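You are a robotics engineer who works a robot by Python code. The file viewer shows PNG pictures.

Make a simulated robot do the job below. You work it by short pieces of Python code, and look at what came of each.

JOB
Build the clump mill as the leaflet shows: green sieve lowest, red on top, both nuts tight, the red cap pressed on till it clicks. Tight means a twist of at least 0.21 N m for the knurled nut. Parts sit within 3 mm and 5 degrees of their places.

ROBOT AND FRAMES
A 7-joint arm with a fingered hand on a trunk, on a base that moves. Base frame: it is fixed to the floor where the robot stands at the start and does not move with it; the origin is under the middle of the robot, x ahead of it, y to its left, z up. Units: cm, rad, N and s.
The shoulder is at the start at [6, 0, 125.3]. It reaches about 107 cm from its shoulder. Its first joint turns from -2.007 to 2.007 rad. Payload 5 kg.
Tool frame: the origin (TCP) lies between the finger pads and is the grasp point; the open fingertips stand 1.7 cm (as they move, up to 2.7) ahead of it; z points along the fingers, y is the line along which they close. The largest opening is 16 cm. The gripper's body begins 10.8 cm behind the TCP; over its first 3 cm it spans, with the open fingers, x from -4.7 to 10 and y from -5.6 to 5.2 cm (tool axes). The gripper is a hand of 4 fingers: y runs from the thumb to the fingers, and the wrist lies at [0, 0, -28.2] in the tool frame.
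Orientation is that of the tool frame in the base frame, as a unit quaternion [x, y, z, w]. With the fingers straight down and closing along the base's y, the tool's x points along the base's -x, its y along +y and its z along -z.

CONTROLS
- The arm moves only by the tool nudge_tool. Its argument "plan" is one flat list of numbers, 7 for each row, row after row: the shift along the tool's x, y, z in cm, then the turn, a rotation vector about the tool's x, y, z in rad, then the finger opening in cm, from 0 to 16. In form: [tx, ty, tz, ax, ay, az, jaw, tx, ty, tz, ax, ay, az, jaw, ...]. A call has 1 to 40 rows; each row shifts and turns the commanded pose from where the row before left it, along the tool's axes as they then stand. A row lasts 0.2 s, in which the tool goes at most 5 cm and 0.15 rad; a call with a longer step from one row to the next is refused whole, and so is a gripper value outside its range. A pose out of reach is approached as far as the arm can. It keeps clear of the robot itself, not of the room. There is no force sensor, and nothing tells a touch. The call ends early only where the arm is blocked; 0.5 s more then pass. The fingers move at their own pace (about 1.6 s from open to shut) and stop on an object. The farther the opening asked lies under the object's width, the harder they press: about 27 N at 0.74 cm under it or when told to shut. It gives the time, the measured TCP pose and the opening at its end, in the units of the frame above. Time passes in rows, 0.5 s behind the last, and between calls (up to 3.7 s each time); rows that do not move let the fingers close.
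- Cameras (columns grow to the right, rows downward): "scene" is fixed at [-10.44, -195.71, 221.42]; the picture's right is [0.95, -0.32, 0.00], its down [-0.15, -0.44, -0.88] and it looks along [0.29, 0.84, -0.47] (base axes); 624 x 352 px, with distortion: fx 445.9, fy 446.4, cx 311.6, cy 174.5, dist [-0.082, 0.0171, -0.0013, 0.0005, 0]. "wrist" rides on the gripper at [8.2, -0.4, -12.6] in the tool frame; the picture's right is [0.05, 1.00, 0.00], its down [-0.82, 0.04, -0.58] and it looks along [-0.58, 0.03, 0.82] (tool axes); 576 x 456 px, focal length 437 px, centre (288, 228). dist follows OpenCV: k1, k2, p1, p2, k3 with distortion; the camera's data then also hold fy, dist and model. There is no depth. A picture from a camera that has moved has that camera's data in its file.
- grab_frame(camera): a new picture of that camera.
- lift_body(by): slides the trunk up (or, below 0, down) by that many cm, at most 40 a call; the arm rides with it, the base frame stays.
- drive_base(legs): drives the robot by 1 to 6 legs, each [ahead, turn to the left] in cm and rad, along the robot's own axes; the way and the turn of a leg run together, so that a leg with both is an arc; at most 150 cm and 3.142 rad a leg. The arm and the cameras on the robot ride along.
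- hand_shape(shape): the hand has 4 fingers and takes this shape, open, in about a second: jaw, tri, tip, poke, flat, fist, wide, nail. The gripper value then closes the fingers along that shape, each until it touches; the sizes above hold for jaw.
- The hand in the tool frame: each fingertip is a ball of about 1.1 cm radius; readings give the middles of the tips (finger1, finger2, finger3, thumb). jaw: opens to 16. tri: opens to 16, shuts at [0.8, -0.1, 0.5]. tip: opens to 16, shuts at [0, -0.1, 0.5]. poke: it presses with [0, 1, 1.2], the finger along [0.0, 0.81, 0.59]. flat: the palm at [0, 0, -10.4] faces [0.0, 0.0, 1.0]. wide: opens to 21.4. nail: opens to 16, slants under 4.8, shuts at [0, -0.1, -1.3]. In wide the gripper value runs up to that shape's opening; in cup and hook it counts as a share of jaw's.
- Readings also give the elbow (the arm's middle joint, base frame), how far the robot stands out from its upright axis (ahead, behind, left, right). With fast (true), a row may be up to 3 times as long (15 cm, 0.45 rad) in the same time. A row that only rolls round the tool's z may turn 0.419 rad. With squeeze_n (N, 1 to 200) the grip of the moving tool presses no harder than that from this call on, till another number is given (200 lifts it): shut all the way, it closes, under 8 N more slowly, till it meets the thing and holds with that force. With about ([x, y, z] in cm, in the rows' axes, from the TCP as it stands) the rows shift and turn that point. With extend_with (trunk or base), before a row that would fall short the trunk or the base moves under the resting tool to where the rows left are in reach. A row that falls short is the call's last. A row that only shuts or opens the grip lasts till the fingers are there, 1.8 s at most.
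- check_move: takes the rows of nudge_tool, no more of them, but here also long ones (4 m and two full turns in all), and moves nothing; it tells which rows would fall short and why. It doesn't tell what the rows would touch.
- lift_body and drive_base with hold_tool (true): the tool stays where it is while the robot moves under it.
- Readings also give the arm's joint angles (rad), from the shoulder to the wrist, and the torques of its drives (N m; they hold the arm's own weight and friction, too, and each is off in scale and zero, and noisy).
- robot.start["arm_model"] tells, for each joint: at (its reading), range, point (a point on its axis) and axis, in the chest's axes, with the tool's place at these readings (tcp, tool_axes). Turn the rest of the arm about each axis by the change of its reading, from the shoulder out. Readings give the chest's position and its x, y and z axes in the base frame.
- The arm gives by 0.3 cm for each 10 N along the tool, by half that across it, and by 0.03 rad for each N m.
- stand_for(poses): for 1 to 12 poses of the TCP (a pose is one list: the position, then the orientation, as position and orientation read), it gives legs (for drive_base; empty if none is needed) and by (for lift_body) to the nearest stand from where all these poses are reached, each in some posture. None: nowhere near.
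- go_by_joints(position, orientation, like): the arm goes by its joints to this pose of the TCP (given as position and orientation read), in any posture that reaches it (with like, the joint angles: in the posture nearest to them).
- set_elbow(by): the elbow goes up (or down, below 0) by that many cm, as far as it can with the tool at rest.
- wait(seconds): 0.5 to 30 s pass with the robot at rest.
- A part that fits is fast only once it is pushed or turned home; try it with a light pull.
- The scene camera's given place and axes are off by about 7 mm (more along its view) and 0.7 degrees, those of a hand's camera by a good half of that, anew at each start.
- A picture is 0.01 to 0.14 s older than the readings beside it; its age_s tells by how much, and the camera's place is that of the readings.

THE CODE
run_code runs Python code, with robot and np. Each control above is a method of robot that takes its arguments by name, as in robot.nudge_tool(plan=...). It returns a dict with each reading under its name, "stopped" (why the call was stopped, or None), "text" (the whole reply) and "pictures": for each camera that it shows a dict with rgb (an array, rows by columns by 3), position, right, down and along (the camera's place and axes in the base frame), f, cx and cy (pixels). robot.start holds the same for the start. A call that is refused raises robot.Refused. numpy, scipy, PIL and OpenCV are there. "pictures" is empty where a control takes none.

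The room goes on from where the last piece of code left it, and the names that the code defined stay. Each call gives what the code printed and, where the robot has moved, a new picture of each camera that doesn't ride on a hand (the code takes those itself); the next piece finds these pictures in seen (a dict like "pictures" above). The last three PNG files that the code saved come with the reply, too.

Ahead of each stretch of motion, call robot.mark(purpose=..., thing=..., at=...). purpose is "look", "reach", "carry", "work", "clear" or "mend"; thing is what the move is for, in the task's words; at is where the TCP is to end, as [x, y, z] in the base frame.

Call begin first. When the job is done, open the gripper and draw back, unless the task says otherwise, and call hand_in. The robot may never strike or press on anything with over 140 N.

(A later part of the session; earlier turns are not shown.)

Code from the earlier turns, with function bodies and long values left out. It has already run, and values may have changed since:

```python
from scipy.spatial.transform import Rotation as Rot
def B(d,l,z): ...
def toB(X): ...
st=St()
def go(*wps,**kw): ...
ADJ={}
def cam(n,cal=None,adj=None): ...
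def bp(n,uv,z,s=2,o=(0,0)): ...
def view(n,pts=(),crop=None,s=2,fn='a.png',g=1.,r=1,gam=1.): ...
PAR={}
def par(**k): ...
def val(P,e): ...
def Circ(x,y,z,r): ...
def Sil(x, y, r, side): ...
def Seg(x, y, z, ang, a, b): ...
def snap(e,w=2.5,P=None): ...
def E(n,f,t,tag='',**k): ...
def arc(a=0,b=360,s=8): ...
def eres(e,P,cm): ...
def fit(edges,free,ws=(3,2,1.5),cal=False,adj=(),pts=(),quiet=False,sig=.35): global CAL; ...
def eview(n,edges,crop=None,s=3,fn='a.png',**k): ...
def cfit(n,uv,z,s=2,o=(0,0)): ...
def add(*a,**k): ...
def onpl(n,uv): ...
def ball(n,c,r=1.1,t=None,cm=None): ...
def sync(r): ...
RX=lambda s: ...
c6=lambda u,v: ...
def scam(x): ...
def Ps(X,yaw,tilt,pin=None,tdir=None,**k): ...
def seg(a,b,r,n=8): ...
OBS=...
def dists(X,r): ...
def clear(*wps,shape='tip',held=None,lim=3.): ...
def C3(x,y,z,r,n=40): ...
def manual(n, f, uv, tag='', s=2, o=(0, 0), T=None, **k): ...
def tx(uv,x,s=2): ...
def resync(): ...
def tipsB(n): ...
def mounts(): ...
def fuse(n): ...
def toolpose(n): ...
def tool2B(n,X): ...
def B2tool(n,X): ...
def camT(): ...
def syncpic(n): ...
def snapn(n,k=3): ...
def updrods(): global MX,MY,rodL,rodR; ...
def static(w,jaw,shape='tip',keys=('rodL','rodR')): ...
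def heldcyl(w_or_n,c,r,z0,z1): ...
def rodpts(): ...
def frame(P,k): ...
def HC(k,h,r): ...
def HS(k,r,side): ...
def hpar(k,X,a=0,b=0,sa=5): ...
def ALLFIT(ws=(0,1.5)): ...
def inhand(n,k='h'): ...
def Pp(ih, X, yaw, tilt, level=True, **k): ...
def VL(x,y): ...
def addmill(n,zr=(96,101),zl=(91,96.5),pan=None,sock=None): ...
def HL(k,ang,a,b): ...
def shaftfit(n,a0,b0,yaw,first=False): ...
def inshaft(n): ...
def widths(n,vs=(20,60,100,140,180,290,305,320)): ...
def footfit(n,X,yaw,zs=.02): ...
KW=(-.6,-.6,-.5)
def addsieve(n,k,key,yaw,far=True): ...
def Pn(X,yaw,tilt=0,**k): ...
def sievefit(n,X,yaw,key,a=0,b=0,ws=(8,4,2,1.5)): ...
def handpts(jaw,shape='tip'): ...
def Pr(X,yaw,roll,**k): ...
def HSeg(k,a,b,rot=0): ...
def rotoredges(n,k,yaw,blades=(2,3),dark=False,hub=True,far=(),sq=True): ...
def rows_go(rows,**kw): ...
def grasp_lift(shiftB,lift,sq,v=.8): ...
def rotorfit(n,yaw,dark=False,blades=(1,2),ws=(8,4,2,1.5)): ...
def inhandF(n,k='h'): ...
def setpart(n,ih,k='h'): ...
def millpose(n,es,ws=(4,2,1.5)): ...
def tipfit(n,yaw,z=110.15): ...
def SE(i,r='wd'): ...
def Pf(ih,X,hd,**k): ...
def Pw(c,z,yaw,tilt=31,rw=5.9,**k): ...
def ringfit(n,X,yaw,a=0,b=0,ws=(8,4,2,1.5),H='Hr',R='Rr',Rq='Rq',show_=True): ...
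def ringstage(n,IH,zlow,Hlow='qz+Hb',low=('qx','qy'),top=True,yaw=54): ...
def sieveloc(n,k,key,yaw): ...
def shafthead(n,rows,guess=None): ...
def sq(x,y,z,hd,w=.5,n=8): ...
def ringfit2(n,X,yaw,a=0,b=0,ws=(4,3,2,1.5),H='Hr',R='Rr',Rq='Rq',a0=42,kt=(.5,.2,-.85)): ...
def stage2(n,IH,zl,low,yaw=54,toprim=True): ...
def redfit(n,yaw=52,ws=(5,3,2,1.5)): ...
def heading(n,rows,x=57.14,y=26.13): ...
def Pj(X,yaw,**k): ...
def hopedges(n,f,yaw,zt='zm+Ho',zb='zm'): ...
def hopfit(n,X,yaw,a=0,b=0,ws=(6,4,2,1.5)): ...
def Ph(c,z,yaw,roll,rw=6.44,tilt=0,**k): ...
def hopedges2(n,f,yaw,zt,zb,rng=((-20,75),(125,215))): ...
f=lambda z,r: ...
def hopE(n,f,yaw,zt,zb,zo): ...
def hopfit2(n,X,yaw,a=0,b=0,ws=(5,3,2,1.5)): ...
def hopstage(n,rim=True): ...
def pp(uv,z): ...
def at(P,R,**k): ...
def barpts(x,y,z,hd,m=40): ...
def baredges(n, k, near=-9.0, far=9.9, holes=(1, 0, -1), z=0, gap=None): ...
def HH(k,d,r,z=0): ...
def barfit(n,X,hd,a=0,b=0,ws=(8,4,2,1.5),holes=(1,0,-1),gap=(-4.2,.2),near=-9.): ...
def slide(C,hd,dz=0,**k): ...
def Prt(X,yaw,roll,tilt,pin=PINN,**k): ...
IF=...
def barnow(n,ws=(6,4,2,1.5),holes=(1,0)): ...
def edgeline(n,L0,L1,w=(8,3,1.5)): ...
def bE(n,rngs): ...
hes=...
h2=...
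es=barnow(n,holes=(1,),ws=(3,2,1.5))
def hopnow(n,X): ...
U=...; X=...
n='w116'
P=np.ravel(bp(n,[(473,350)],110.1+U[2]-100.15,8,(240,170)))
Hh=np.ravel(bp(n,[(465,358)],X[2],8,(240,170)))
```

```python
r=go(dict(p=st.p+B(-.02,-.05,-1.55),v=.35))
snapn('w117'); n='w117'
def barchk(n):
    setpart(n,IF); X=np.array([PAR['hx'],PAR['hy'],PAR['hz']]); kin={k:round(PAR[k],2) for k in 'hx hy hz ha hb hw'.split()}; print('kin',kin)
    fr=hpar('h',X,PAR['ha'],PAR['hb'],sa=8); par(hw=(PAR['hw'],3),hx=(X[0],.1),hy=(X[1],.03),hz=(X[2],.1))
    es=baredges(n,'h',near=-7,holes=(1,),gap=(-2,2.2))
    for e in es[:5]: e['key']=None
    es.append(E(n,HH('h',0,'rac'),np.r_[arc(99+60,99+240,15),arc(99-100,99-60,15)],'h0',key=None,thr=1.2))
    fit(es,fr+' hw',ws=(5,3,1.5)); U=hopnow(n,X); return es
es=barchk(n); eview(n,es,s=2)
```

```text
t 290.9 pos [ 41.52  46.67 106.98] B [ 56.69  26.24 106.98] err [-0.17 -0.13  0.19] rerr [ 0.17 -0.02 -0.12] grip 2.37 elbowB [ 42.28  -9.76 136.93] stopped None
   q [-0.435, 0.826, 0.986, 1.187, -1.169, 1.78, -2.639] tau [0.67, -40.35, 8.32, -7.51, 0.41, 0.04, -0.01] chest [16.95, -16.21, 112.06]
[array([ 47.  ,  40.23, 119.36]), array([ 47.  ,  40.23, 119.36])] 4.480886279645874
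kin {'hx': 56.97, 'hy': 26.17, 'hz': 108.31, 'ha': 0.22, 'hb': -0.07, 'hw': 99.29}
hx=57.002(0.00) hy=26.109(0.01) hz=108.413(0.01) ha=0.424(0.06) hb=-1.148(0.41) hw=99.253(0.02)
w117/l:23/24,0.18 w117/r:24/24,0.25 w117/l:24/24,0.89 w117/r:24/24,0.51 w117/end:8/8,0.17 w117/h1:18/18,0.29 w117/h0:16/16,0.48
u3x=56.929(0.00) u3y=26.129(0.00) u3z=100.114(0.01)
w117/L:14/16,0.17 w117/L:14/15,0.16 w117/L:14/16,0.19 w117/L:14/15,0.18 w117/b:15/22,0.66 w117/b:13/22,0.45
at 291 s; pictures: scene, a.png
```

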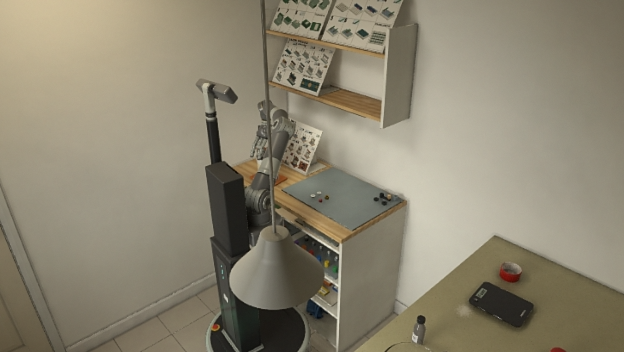

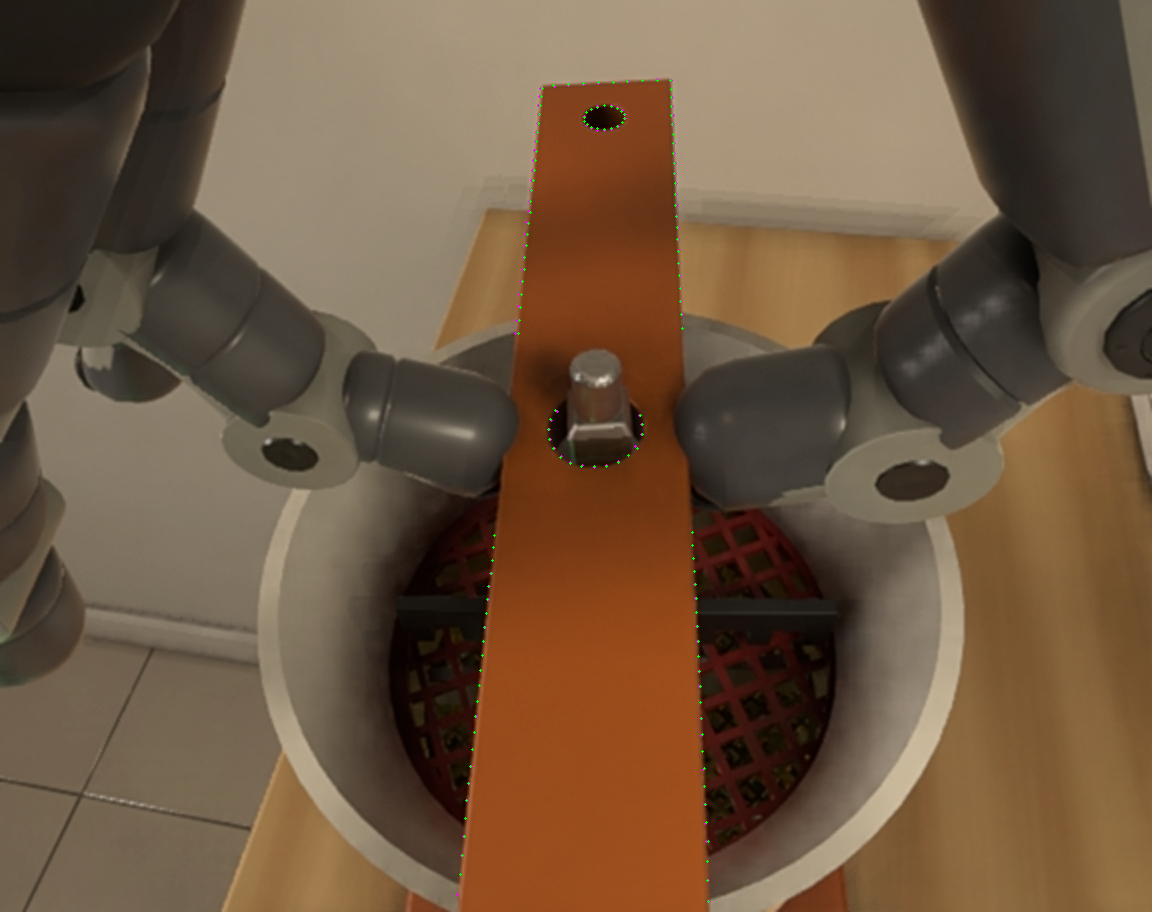

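```python
n='w117'; sv={k:PAR[k] for k in('mx','my','ma','pw')}
par(mx=(56.93,1),pw=(6.96,.1))
pe=[E(n,Seg('mx','my','zp-.1','ma',(4.0,'pw'),(5.6,'pw')),np.linspace(0,1,10),'R'),E(n,Seg('mx','my','zp-.1','ma',(5.0,'-pw'),(5.7,'-pw')),np.linspace(0,1,6),'L')]
PAR['ma']=-80.85
fit(pe,'mx pw',ws=(4,2,1.5)); eview(n,pe,crop=(180,400,450,456),s=4)
PAR.update(sv)
print(PAR['hx'],PAR['hy'])
```

```text
mx=57.108(0.10) pw=6.962(0.10)
w117/R:1/10,0.00 w117/L:0/6,0.00
57.001806608494526 26.109217430528684
at 291 s; pictures: a.png
```

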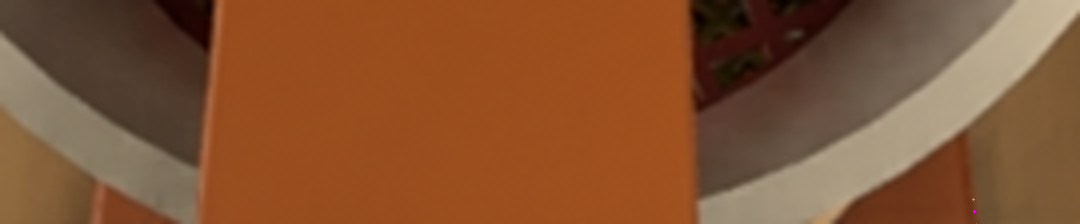

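```python
Lp=np.ravel(bp(n,[(93,205)],89.1,4,(180,400))); Rp=np.ravel(bp(n,[(975,205)],89.1,4,(180,400)))
a=np.radians(99.15); nn=np.array([np.sin(a),-np.cos(a)]); uu=np.array([np.cos(a),np.sin(a)]); c=np.array([PAR['hx'],PAR['hy']])
print(Lp,Rp,(Lp[:2]-c)@nn,(Rp[:2]-c)@nn,(Lp[:2]-c)@uu)
```

```text
[50.93 20.64 89.1 ] [64.65 23.25 89.1 ] -6.860212921638282 7.099108427065352 -4.439180110625636
at 291 s; pictures: none, as the robot has not moved
```

```python
r=go(dict(p=st.p+B(0,.03,-1.25),v=.22))
snapn('w118'); n='w118'
es=barchk(n); eview(n,es,s=2); I=inhandF(n); print(I[0],np.degrees(Rot.from_matrix(I[1]).as_euler('zyx')),r['fingertips'])
```

```text
t 292.4 pos [ 41.57  46.55 105.69] B [ 56.68  26.11 105.69] err [-0.11 -0.27  0.15] rerr [0.29 0.19 0.13] grip 2.39 elbowB [ 42.61  -9.72 136.65] stopped None
   q [-0.428, 0.836, 0.986, 1.211, -1.164, 1.747, -2.616] tau [-0.73, -39.38, 9.15, -7.57, 0.69, 0.47, -0.05] chest [16.97, -16.21, 112.06]
[array([ 46.94,  40.42, 118.05]), array([ 46.94,  40.42, 118.05])] 6.936960637995451
kin {'hx': 56.97, 'hy': 26.2, 'hz': 107.01, 'ha': 0.28, 'hb': 0.04, 'hw': 99.44}
hx=57.011(0.00) hy=26.146(0.01) hz=107.103(0.01) ha=0.361(0.07) hb=-0.538(0.40) hw=99.360(0.02)
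w118/l:24/24,0.26 w118/r:24/24,0.31 w118/l:24/24,0.88 w118/r:24/24,0.51 w118/end:8/8,0.26 w118/h1:11/18,0.37 w118/h0:16/16,0.37
u3x=56.912(0.00) u3y=26.212(0.00) u3z=100.104(0.01)
w118/L:11/16,0.20 w118/L:13/15,0.17 w118/L:14/16,0.20 w118/L:13/15,0.20 w118/b:14/22,0.61 w118/b:12/22,0.38
[ 0.07 -0.24 -1.52] [-179.61    0.31 -176.14] [[3.05, 9.6, 0.4], [-0.06, 2.07, -1.24], [-3.08, 9.44, 0.5], [0.05, -2.62, -1.37]]
at 292 s; pictures: scene, a.png
```

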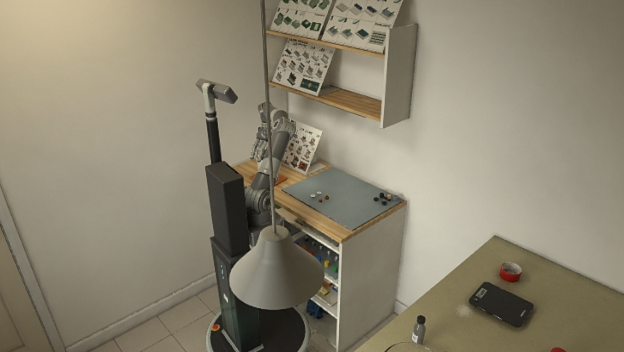

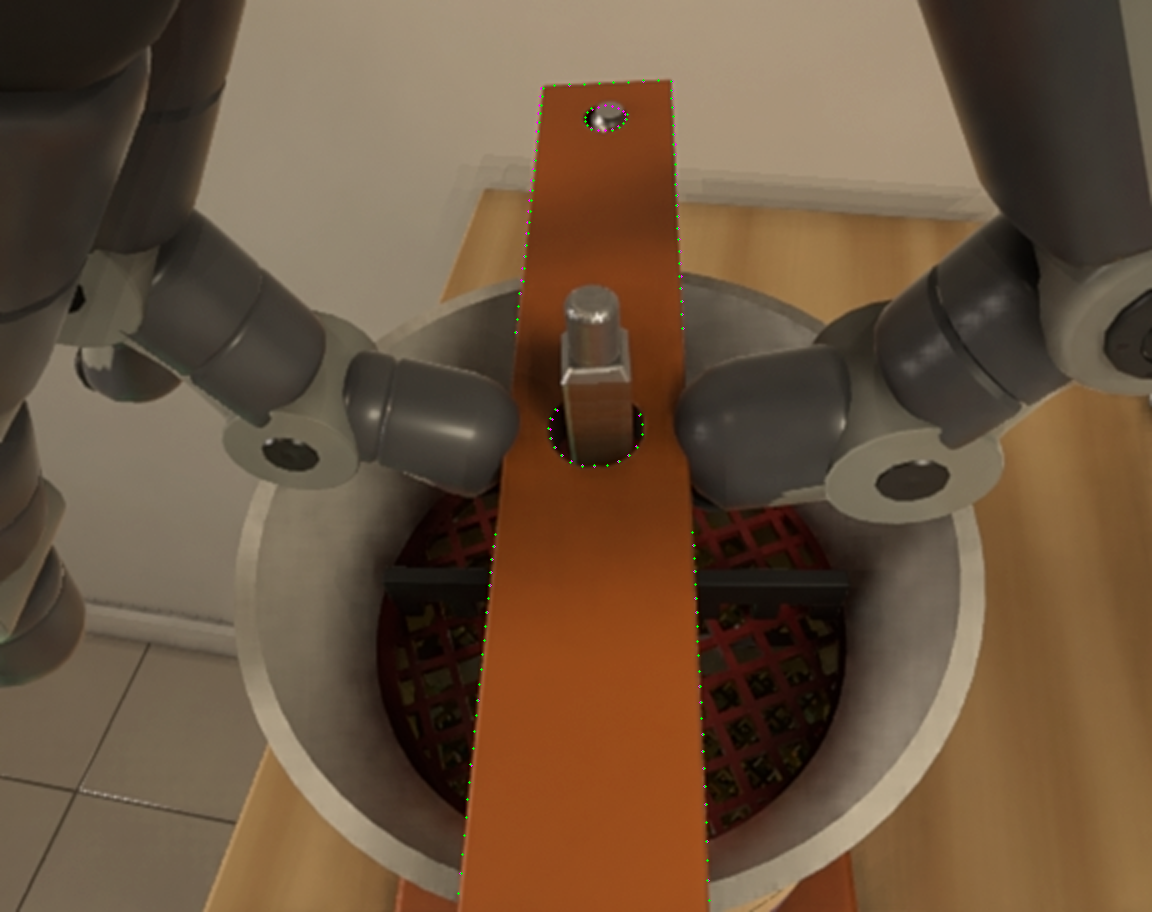

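```python
r=go(dict(p=st.p+B(.04,.02,-2.1),v=.45))
snapn('w119'); n='w119'
setpart(n,IF); print('kin',{k:round(PAR[k],2) for k in 'hx hy hz ha hb hw'.split()})
fr=hpar('h',(PAR['hx'],PAR['hy'],PAR['hz']),PAR['ha'],PAR['hb'],sa=8)
es=baredges(n,'h',near=-7,holes=(),gap=(-2,2.2))
for e in es[:5]: e['key']=None
es.append(E(n,HH('h',0,'rac'),arc(99+90,99+270,15),'h0',key=None,thr=1.2))
fit(es,fr+' hw',ws=(5,3,1.5)); eview(n,es,s=2); I=inhandF(n); print(I[0],np.degrees(Rot.from_matrix(I[1]).as_euler('zyx')),r['fingertips'])
```

```text
t 293.7 pos [ 41.52  46.83 103.74] B [ 56.75  26.39 103.74] err [-0.19 -0.03  0.3 ] rerr [0.33 0.03 0.03] grip 2.4 elbowB [ 43.21  -9.51 135.76] stopped None
   q [-0.424, 0.855, 0.983, 1.237, -1.159, 1.698, -2.583] tau [-0.58, -37.76, 7.74, -6.54, 0.43, 0.06, 0.03] chest [16.94, -16.25, 112.07]
[array([ 46.87,  40.31, 116.22]), array([ 46.87,  40.31, 116.22])] 3.1618136777128005
kin {'hx': 56.96, 'hy': 26.31, 'hz': 105.12, 'ha': 0.3, 'hb': -0.1, 'hw': 99.34}
hx=57.002(0.00) hy=26.214(0.01) hz=105.294(0.01) ha=-0.091(0.07) hb=-0.180(0.40) hw=99.293(0.02)
w119/l:24/24,0.22 w119/r:24/24,0.21 w119/l:24/24,1.03 w119/r:24/24,0.31 w119/end:8/8,0.25 w119/h0:13/13,0.17
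[ 0.12 -0.22 -1.6 ] [-179.58   -0.08 -176.7 ] [[3.05, 9.6, 0.4], [-0.06, 2.07, -1.24], [-3.08, 9.44, 0.5], [0.05, -2.62, -1.37]]
at 294 s; pictures: scene, a.png
```

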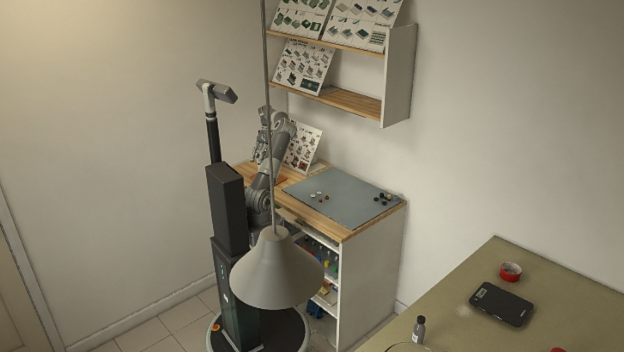

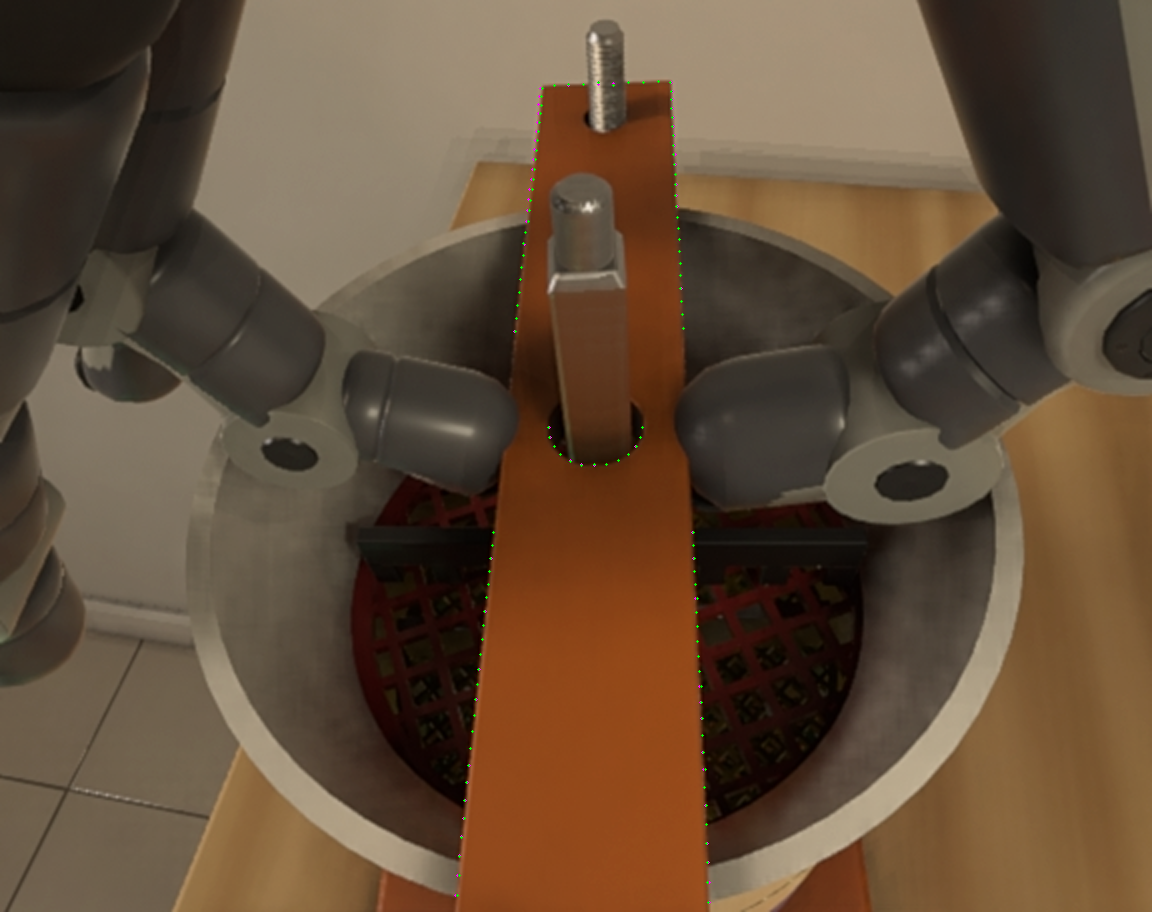

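```python
robot.mark(purpose='clear',thing='orange bar',at=[float(x) for x in st.p+[0,0,9]])
r=go(dict(jaw=3.55,n=1),dict(n=1))
snapn('w120'); n='w120'
par(Ex=(57.0,.3),Ey=(26.2,.3),Ez=(105.1,.3),Ea=(0,1),Eb=(0,.5),Ew=(99.3,2))
es=baredges(n,'E',near=-7,holes=())
for e in es[:3]: e['key']=None
es.append(E(n,HH('E',0,'rac'),arc(99+90,99+270,15),'h0',key=None,thr=1.2))
fit(es,'Ex Ey Ez Ea Eb Ew',ws=(5,3,1.5)); eview(n,es,s=2)
U=hopnow(n,(56.95,26.2)); print(r['fingertips'])
```

```text
t 295.0 pos [ 41.54  46.74 103.5 ] B [ 56.73  26.3  103.5 ] err [-0.17 -0.12  0.06] rerr [0.33 0.03 0.03] grip 3.55 elbowB [ 43.21  -9.51 135.76] stopped None
   q [-0.426, 0.857, 0.983, 1.237, -1.159, 1.696, -2.581] tau [-0.11, -39.28, 8.33, -7.48, 0.23, 0.09, -0.05] chest [16.94, -16.23, 112.06]
[array([ 46.86,  40.38, 116.13]), array([ 46.86,  40.38, 116.13])] 1.1812548225308641
Ex=57.012(0.00) Ey=26.196(0.01) Ez=105.264(0.01) Ea=0.023(0.07) Eb=-0.067(0.30) Ew=99.324(0.03)
w120/l:24/24,0.20 w120/r:24/24,0.31 w120/end:8/8,0.15 w120/h0:13/13,0.20
u3x=56.913(0.00) u3y=26.189(0.00) u3z=100.157(0.01)
w120/L:8/16,0.40 w120/L:11/15,0.20 w120/L:13/16,0.25 w120/L:10/15,0.27 w120/b:10/22,0.48 w120/b:12/22,0.42
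[[3.03, 11.75, -0.8], [0.03, 2.8, -1.16], [-2.97, 11.82, -0.93], [-0.01, -3.03, -1.45]]
at 295 s; pictures: scene, a.png
```

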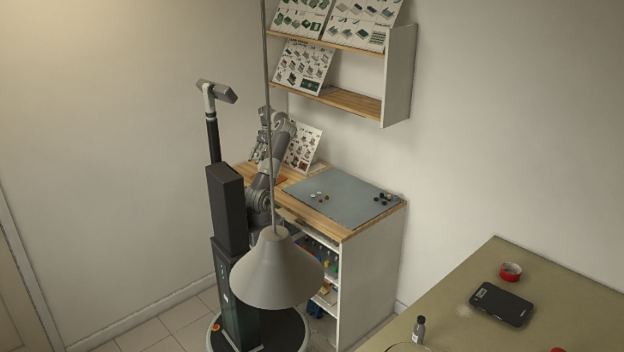

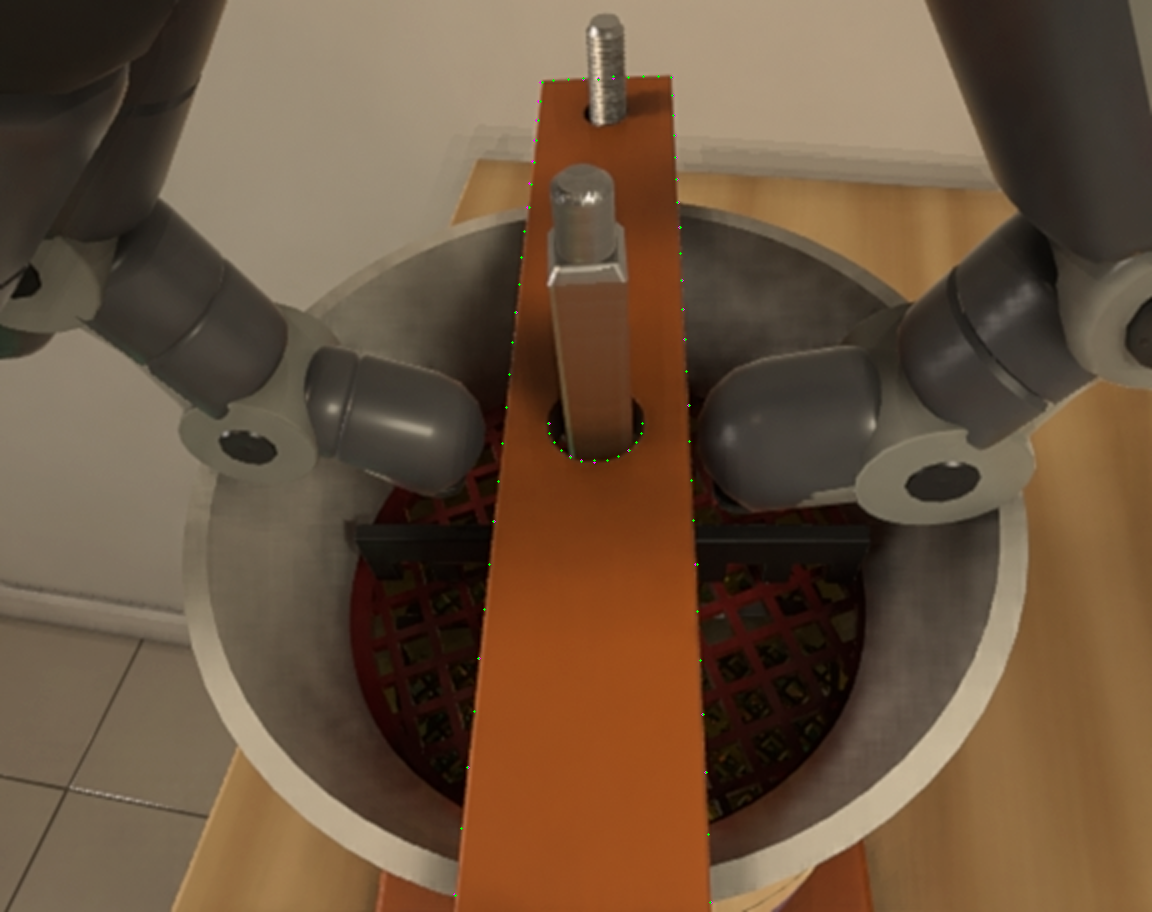

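```python
par(v1x=(61.7,1),v1y=(-10.45,1),v2x=(66.8,1),v2y=(-10.4,1),zwa=(90.05,.4),Rwa=(1.38,.1),Hwa=(.3,.1))
es=[]
for n in('w1','w107','w108','w109','w110','w111'):
    rg=arc(-120,120,12) if n=='w1' else arc(-20,200,12)
    es.append(E(n,Circ('v1x','v1y','zwa','Rwa'),rg,'t',key=KW))
es.append(E('w1',Circ('v2x','v2y','zwa','Rwa'),arc(-120,120,12),'t2',key=KW))
es.append(E('w107',Circ('v2x','v2y','zwa','Rwa'),arc(80,190,12),'t2',key=KW))
fit(es,'v1x v1y v2x v2y zwa Rwa',ws=(6,3,1.5),adj=['w107','w108','w109','w110','w111'])
e2=[E(n,Circ('v1x','v1y','zwa-Hwa','Rwa'),arc(230,290,10),'b',key=KW) for n in('w108','w110','w111')]
fit(e2,'Hwa',ws=(2,1.5))
eview('w111',es+e2,crop=(370,30,470,110),s=10,gam=.7)
view('w114',crop=(90,10,190,110),s=9,fn='b.png',gam=.7)
```

```text
v1x=61.588(0.02) v1y=-10.550(0.01) v2x=66.577(0.02) v2y=-10.489(0.01) zwa=89.981(0.04) Rwa=1.357(0.00)
w1/t:21/21,0.11 w107/t:19/19,0.04 w108/t:19/19,0.05 w109/t:19/19,0.05 w110/t:19/19,0.07 w111/t:19/19,0.07 w1/t2:21/21,0.10 w107/t2:10/10,0.06
Hwa=0.307(0.00)
w108/b:7/7,0.17 w110/b:7/7,0.13 w111/b:7/7,0.07
at 295 s; pictures: a.png, b.png
```

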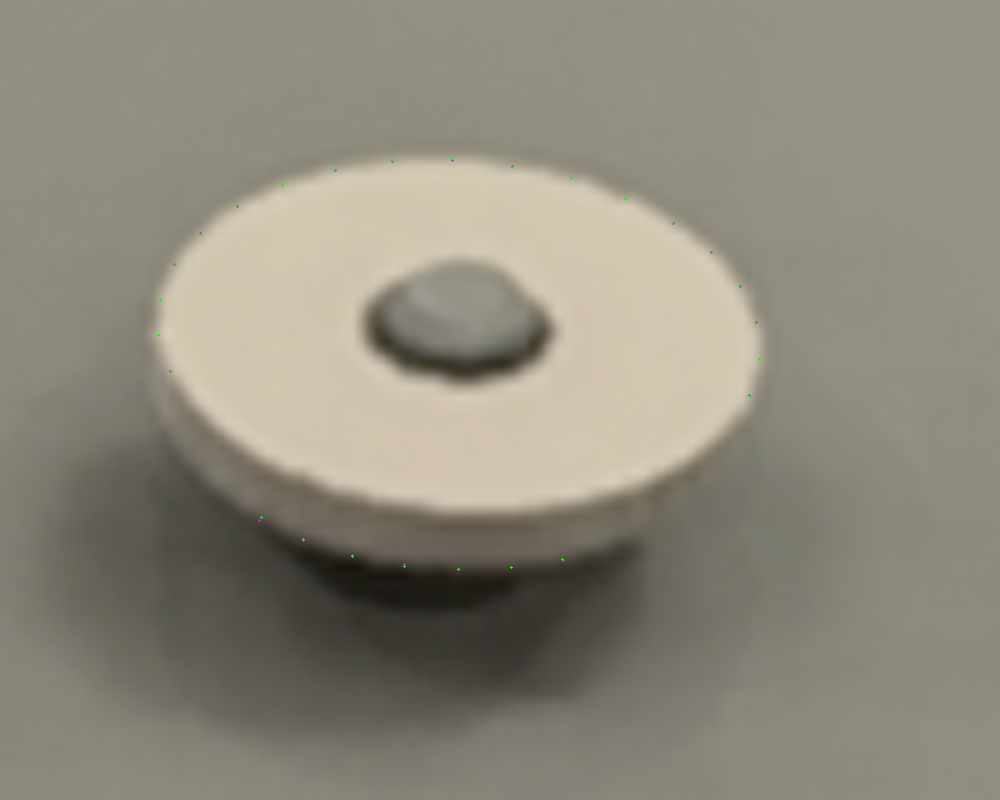

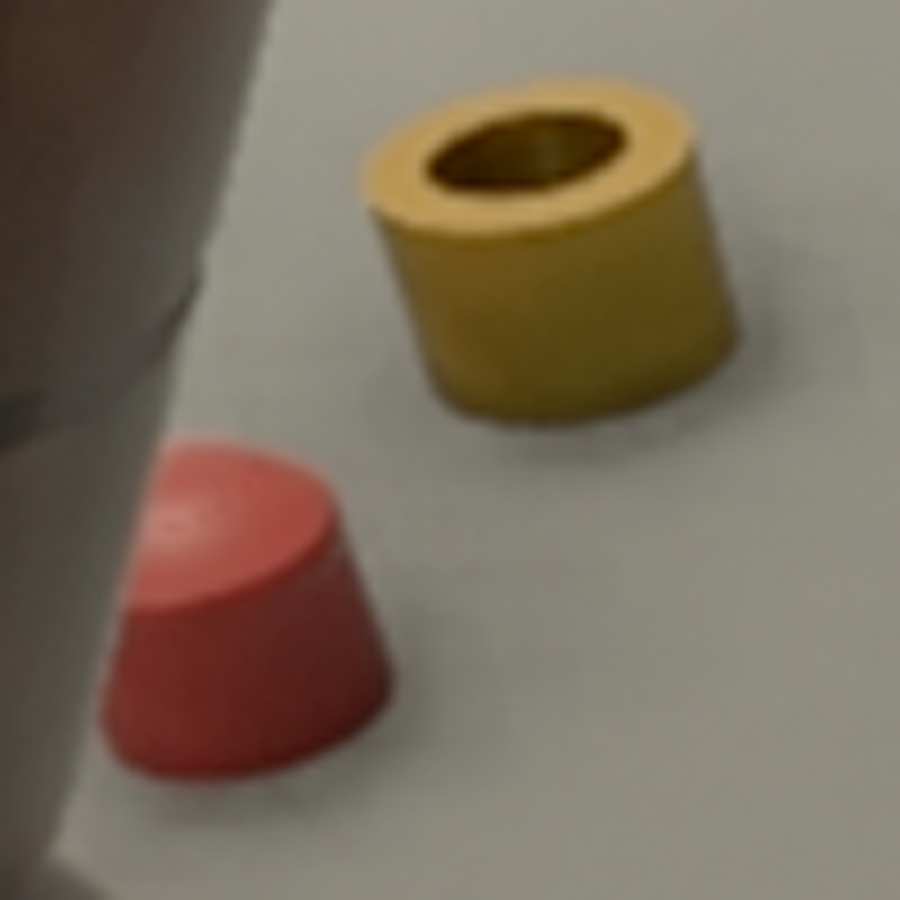

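```python
OBS['wa1']=('v',61.59,-10.55,90.15,1.37); OBS['wa2']=('v',66.58,-10.49,90.15,1.37); OBS['cap']=('v',61.6,-17.06,90.6,.97)
c=toB(st.p); W1=(61.59,-10.55); YA=56
wps=[dict(p=B(c[0],c[1],112.8),v=3.2,blend=.5),Pr((58.5,8,112),82,3,v=4.3),Pr((W1[0]-.1,W1[1]+.5,98),YA+2,3,v=4.3,jaw=3.7),Pr((*W1,92.0),YA,3,v=2.5)]
clear(*wps,shape='nail')
print(static(Pr((*W1,89.68),YA,3),3.7,'nail',keys=('cap','spacer','wa2')))
```

```text
15 rows, reach 71.2 {'shaft': (1.2, 0), 'pan': (2.3, 0), 'spacer': (2.5, 14), 'wa1': (2.2, 14), 'wa2': (2.2, 14)} every row is in reach

{'cap': 3.14, 'spacer': 1.07, 'wa2': 0.41}
at 295 s; pictures: scene
```

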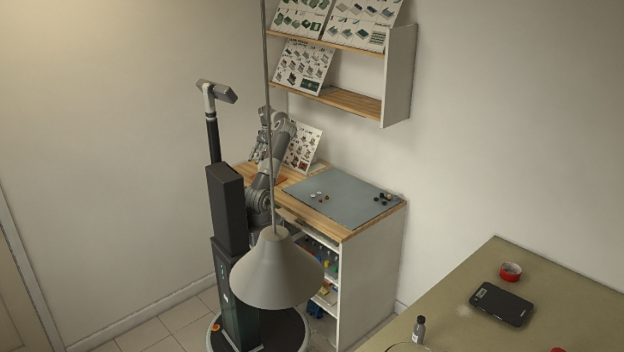

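```python
YA=52; wps[2]=Pr((W1[0]-.1,W1[1]+.5,98),YA+2,3,v=4.3,jaw=3.6); wps[3]=Pr((*W1,91.6),YA,3,v=2.5)
robot.mark(purpose='reach',thing='first white washer',at=[float(x) for x in Pr((*W1,89.68),YA,3)['p']])
r=go(*wps)
snapn('w121'); n='w121'
def washloc(n,k,yaw,ws=(7,4,2,1.5),z=False):
    par(**{k+'x':(PAR[k+'x'],1),k+'y':(PAR[k+'y'],1)}); par(zwa=(89.98,.1))
    es=[E(n,Circ(k+'x',k+'y','zwa','Rwa'),arc(yaw-65,yaw+65,10),'t',key=KW),E(n,Circ(k+'x',k+'y','zwa-Hwa','Rwa'),arc(yaw+125,yaw+235,10),'b',key=KW),E(n,Circ(k+'x',k+'y','zwa','rwa'),arc(yaw+100,yaw+260,20),'h',key=(.6,.6,.5))]
    fit(es,f'{k}x {k}y'+(' zwa' if z else ''),ws=ws); print('in tool',B2tool(n,[PAR[k+'x'],PAR[k+'y'],PAR['zwa']])); return es
es=washloc(n,'v1',YA); eview(n,es,s=2)
```

```text
t 298.6 pos [60.35 14.88 91.67] B [ 61.28 -10.42  91.67] err [-0.15 -0.05  0.06] rerr [ 0.02 -0.15  0.53] grip 3.59 elbowB [ 37.32 -31.58 142.59] stopped None
   q [0.414, 0.609, 0.929, 1.984, -0.855, 1.028, -2.047] tau [-0.41, -26.35, 5.81, -6.69, 0.21, -0.07, 0.02] chest [16.89, -16.12, 112.28]
[array([ 59.37,   6.61, 104.11]), array([ 59.37,   6.61, 104.11])] 0.8069566276803118
v1x=61.511(0.00) v1y=-10.471(0.00)
w121/t:14/14,0.04 w121/b:9/12,0.06 w121/h:9/9,0.08
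in tool [-0.14 -0.34  1.63]
at 299 s; pictures: scene, a.png
```

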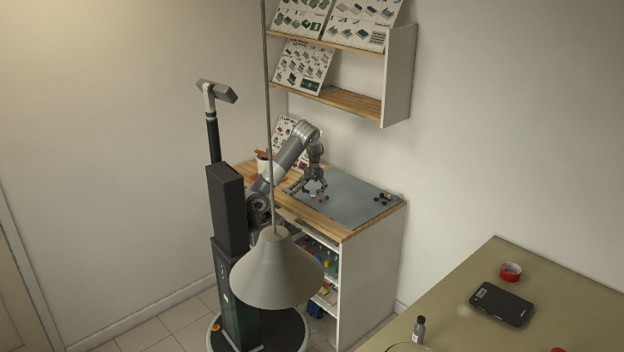

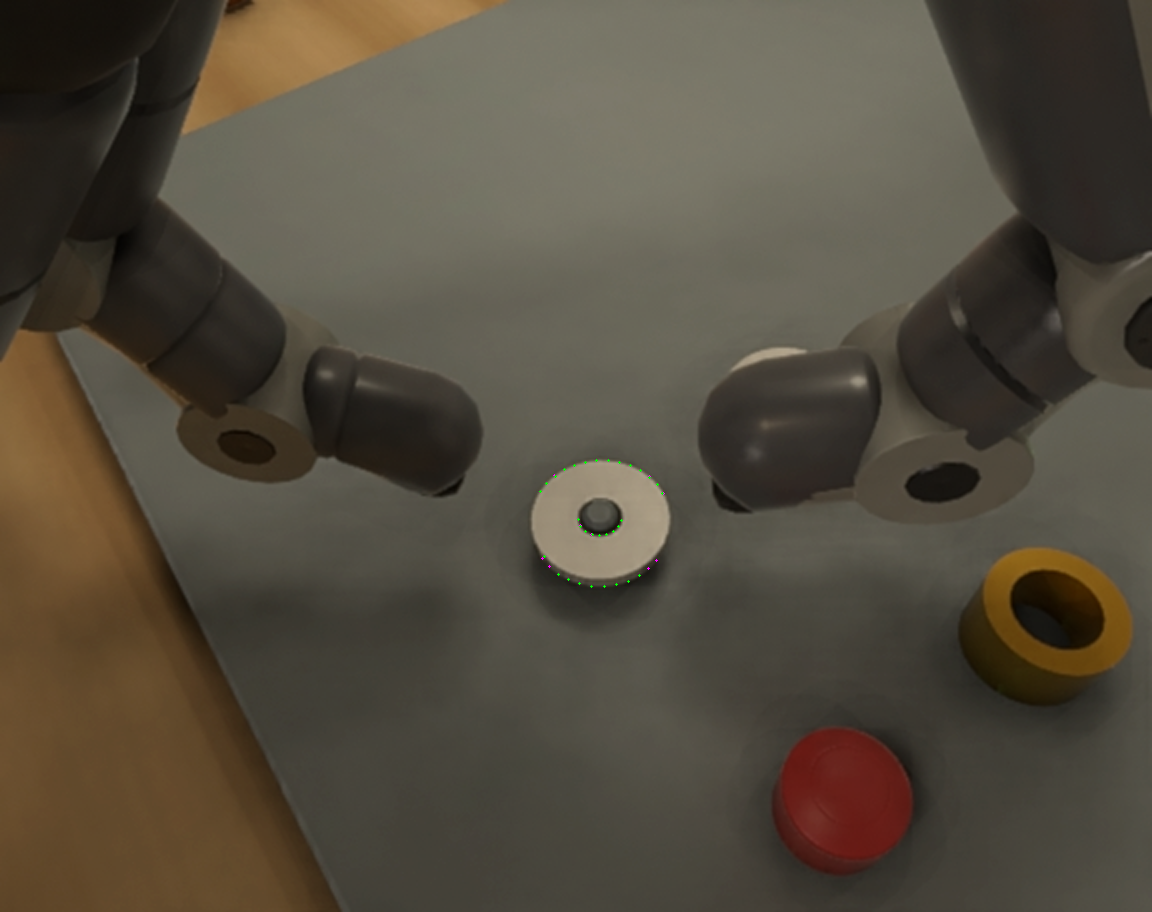

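```python
def tmove(d,**k): return dict(p=st.p+st.R.apply(d),**k)
r=go(tmove([-.14,-.09,1.95],v=.7))
snapn('w122'); n='w122'
es=washloc(n,'v1',YA,ws=(5,3,1.5)); eview(n,es,crop=(200,160,400,300),s=5,gam=.7)
es=washloc(n,'v1',YA,ws=(2,1.5),z=True); print(r['fingertips'])
```

```text
t 299.7 pos [60.56 15.05 89.85] B [ 61.54 -10.35  89.85] err [ 0.04 -0.02  0.19] rerr [-0.07 -0.22  0.53] grip 3.59 elbowB [ 38.55 -31.64 141.67] stopped None
   q [0.386, 0.641, 0.897, 1.988, -0.878, 0.991, -2.011] tau [0.01, -27.53, 6.31, -6.5, 0.21, -0.16, -0.03] chest [16.88, -16.13, 112.28]
[array([ 59.42,   6.77, 102.29]), array([ 59.42,   6.77, 102.29])] 12.62186662402534
v1x=61.615(0.00) v1y=-10.465(0.00)
w122/t:14/14,0.04 w122/b:11/12,0.08 w122/h:9/9,0.06
in tool [-0.01 -0.23 -0.19]
v1x=61.612(0.01) v1y=-10.470(0.01) zwa=89.989(0.03)
w122/t:14/14,0.02 w122/b:11/12,0.10 w122/h:9/9,0.06
in tool [-0.01 -0.23 -0.2 ]
[[3.01, 12.33, -1.31], [0.03, 2.8, -1.16], [-2.96, 12.42, -1.43], [-0.01, -3.03, -1.45]]
at 300 s; pictures: scene, a.png
```

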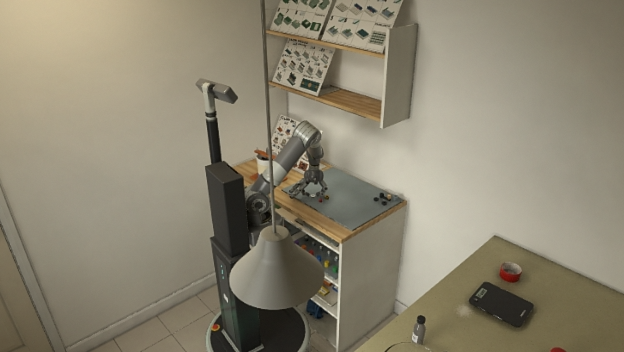

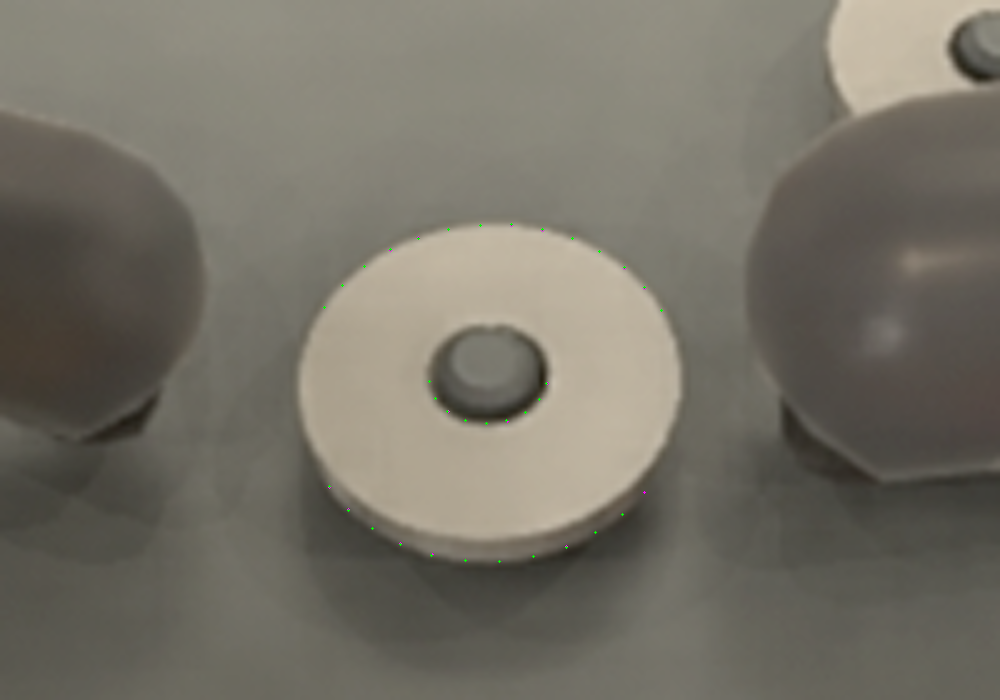

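```python
r=grasp_lift((0,0,-.16),2.4,5)
snapn('w123'); n='w123'
def washfit(n,X,yaw,a=0,b=0,ws=(7,4,2,1.5),hole=True):
    fr=hpar('h',X,a,b,sa=8)
    es=[E(n,HC('h',0,'Rwa'),arc(yaw-42,yaw+42,7),'t',key=KW),E(n,HC('h','-Hwa','Rwa'),arc(yaw+125,yaw+235,8),'b',key=KW),E(n,HC('h',0,'Rwa'),arc(yaw+135,yaw+225,10),'tn',key=KW,thr=1.)]
    if hole: es.append(E(n,HC('h',0,'rwa'),arc(0,340,20),'h',key=(.6,.6,.5),thr=1.2))
    fit(es[:2],'hx hy',ws=ws[:2],quiet=True); fit(es,fr,ws=ws[2:]); print('in hand',inhand(n)); return es
es=washfit(n,tool2B(n,[0,-.25,-.3]),YA); eview(n,es,crop=(200,160,400,330),s=5,gam=.7)
```

```text
t 301.8 pos [60.49 15.04 92.08] B [ 61.47 -10.33  92.08] err [-0.03 -0.03  0.18] rerr [ 0.   -0.31  0.53] grip 1.65 elbowB [ 37.07 -31.53 142.59] stopped None
   q [0.412, 0.604, 0.929, 1.979, -0.85, 1.033, -2.054] tau [-0.54, -26.32, 6.4, -6.49, 0.25, 0.0, 0.0] chest [16.89, -16.12, 112.27]
[[3.04, 10.69, -0.06], [-0.02, 1.69, -1.2], [-3.02, 10.28, 0.05], [-0.02, -2.47, -1.42]]
[array([ 59.55,   6.73, 104.38]), array([ 59.55,   6.73, 104.38])] 1.5783864319363223
hx=61.697(0.03) hy=-10.615(0.04) hz=92.322(0.07) ha=0.395(0.57) hb=-0.127(0.60)
w123/t:13/13,0.07 w123/b:9/14,0.06 w123/tn:10/10,0.10 w123/h:18/18,0.31
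in hand (array([ 0.04, -0.34, -0.38]), array([ 0.01,  0.04, -1.  ]))
at 302 s; pictures: scene, a.png
```

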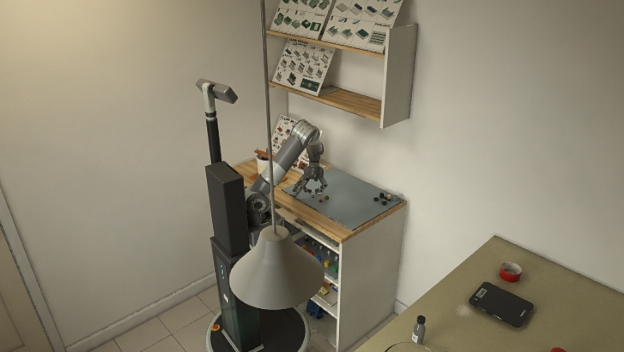

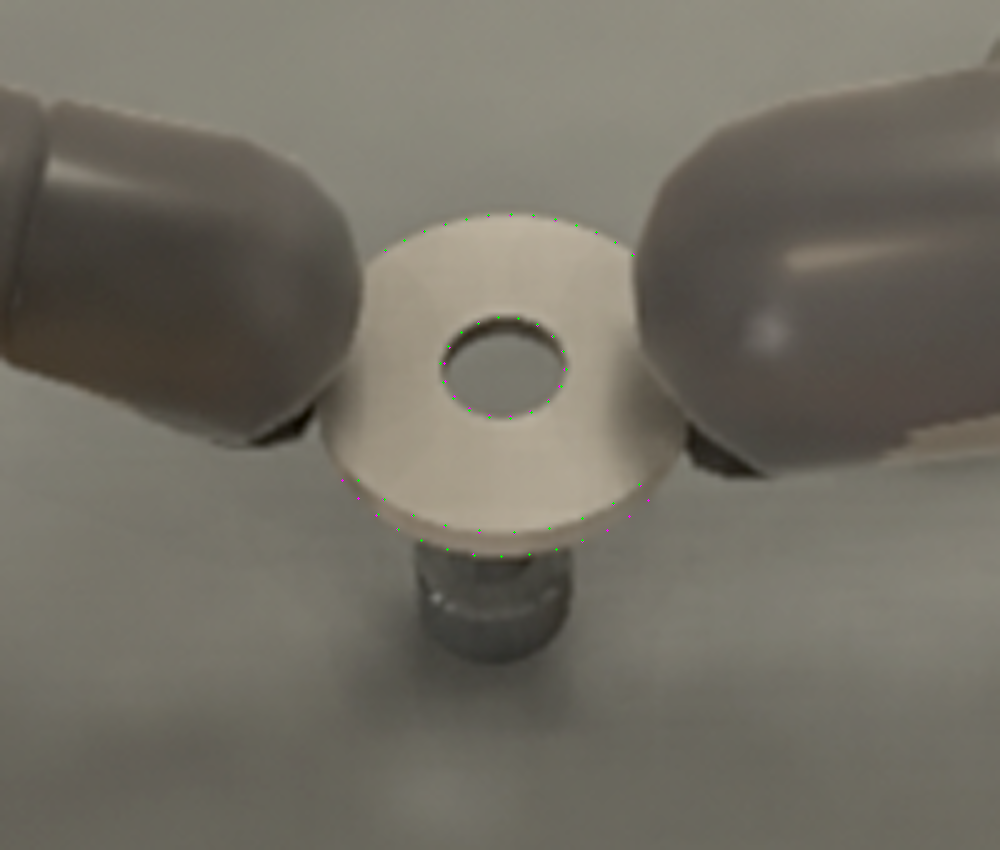

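```python
IH=(np.array([.03,-.34,-.36]),inhand('w123')[1]); OBS['wa1']=('v',61.59,-10.55,90.15,.6)
RL=np.array([55.70,34.67]); RR=np.array([58.48,17.70]); YB=55
wps=[Pp(IH,(61,-7,100),YA,0,v=3.3),Pp(IH,(57.5,9,112.5),YB,0,v=4.2),Pp(IH,(RL[0]+.3,RL[1]-1.5,113),YB,0,v=4.2),Pp(IH,(RL[0]+.1,RL[1]+.15,110),YB,0,v=2),Pp(IH,(RL[0]+.1,RL[1]+.15,107.95),YB,0,v=1.1)]
clear(*wps,shape='nailheld')
robot.mark(purpose='carry',thing='first white washer',at=[float(x) for x in Pp(IH,(*RL,105.4),YB,0)['p']])
```

```text
17 rows, reach 75.0 {'rodL': (1.2, 16), 'shaft': (2.4, 11)} every row is in reach
at 302 s; pictures: scene
```

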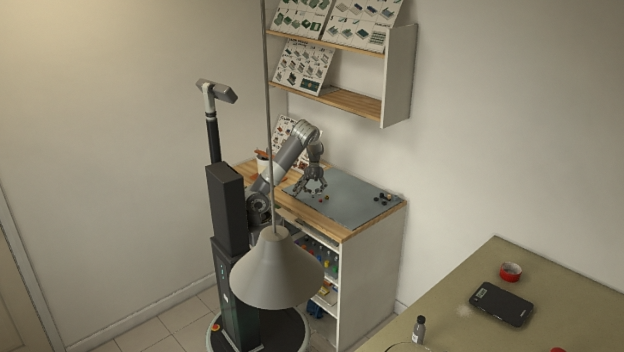

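```python
r=go(*wps); print(r['fingertips'])
snapn('w124'); n='w124'
t,Rt=toolpose(n); z=Rt@IH[1]; X=t+Rt@IH[0]; print('kin',X)
es=washfit(n,X,YB,*np.degrees([-z[1],z[0]]),ws=(3,2,2,1.5),hole=False)
view(n,[np.concatenate([e['f'](PAR,e['t'],cam(n)[0]) for e in es]),C3(X[0],X[1],107.25,.28,16),C3(X[0],X[1],105.05,.385,20),C3(*RL,105.05,.385,20)],crop=(210,160,400,350),s=5,gam=.8)
view(n,[barpts(57.09,26.18,105.03,99.3)],s=2,fn='b.png')
```

```text
t 305.7 pos [ 36.62  54.15 107.76] B [ 55.18  35.06 107.76] err [-0.32 -0.13  0.15] rerr [0.07 0.04 0.21] grip 1.63 elbowB [ 40.06  -1.8  133.52] stopped None
   q [-0.707, 0.922, 0.845, 0.881, -1.189, 1.868, -1.92] tau [0.6, -43.91, 6.39, -7.43, 0.38, -0.09, 0.04] chest [16.87, -16.11, 112.33]
[[3.06, 10.95, -0.18], [-0.02, 1.69, -1.2], [-3.02, 10.15, 0.17], [-0.02, -2.47, -1.42]]
[array([ 35.93,  45.89, 120.29]), array([ 35.93,  45.89, 120.29])] 0.8668943408869396
kin [ 55.37  34.82 108.08]
hx=55.383(0.03) hy=34.784(0.06) hz=108.128(0.10) ha=0.435(0.95) hb=0.441(1.12)
w124/t:9/13,0.13 w124/b:13/14,0.07 w124/tn:0/10,0.00
in hand (array([ 0.05, -0.37, -0.41]), array([ 0.01,  0.03, -1.  ]))
at 306 s; pictures: scene, a.png, b.png
```

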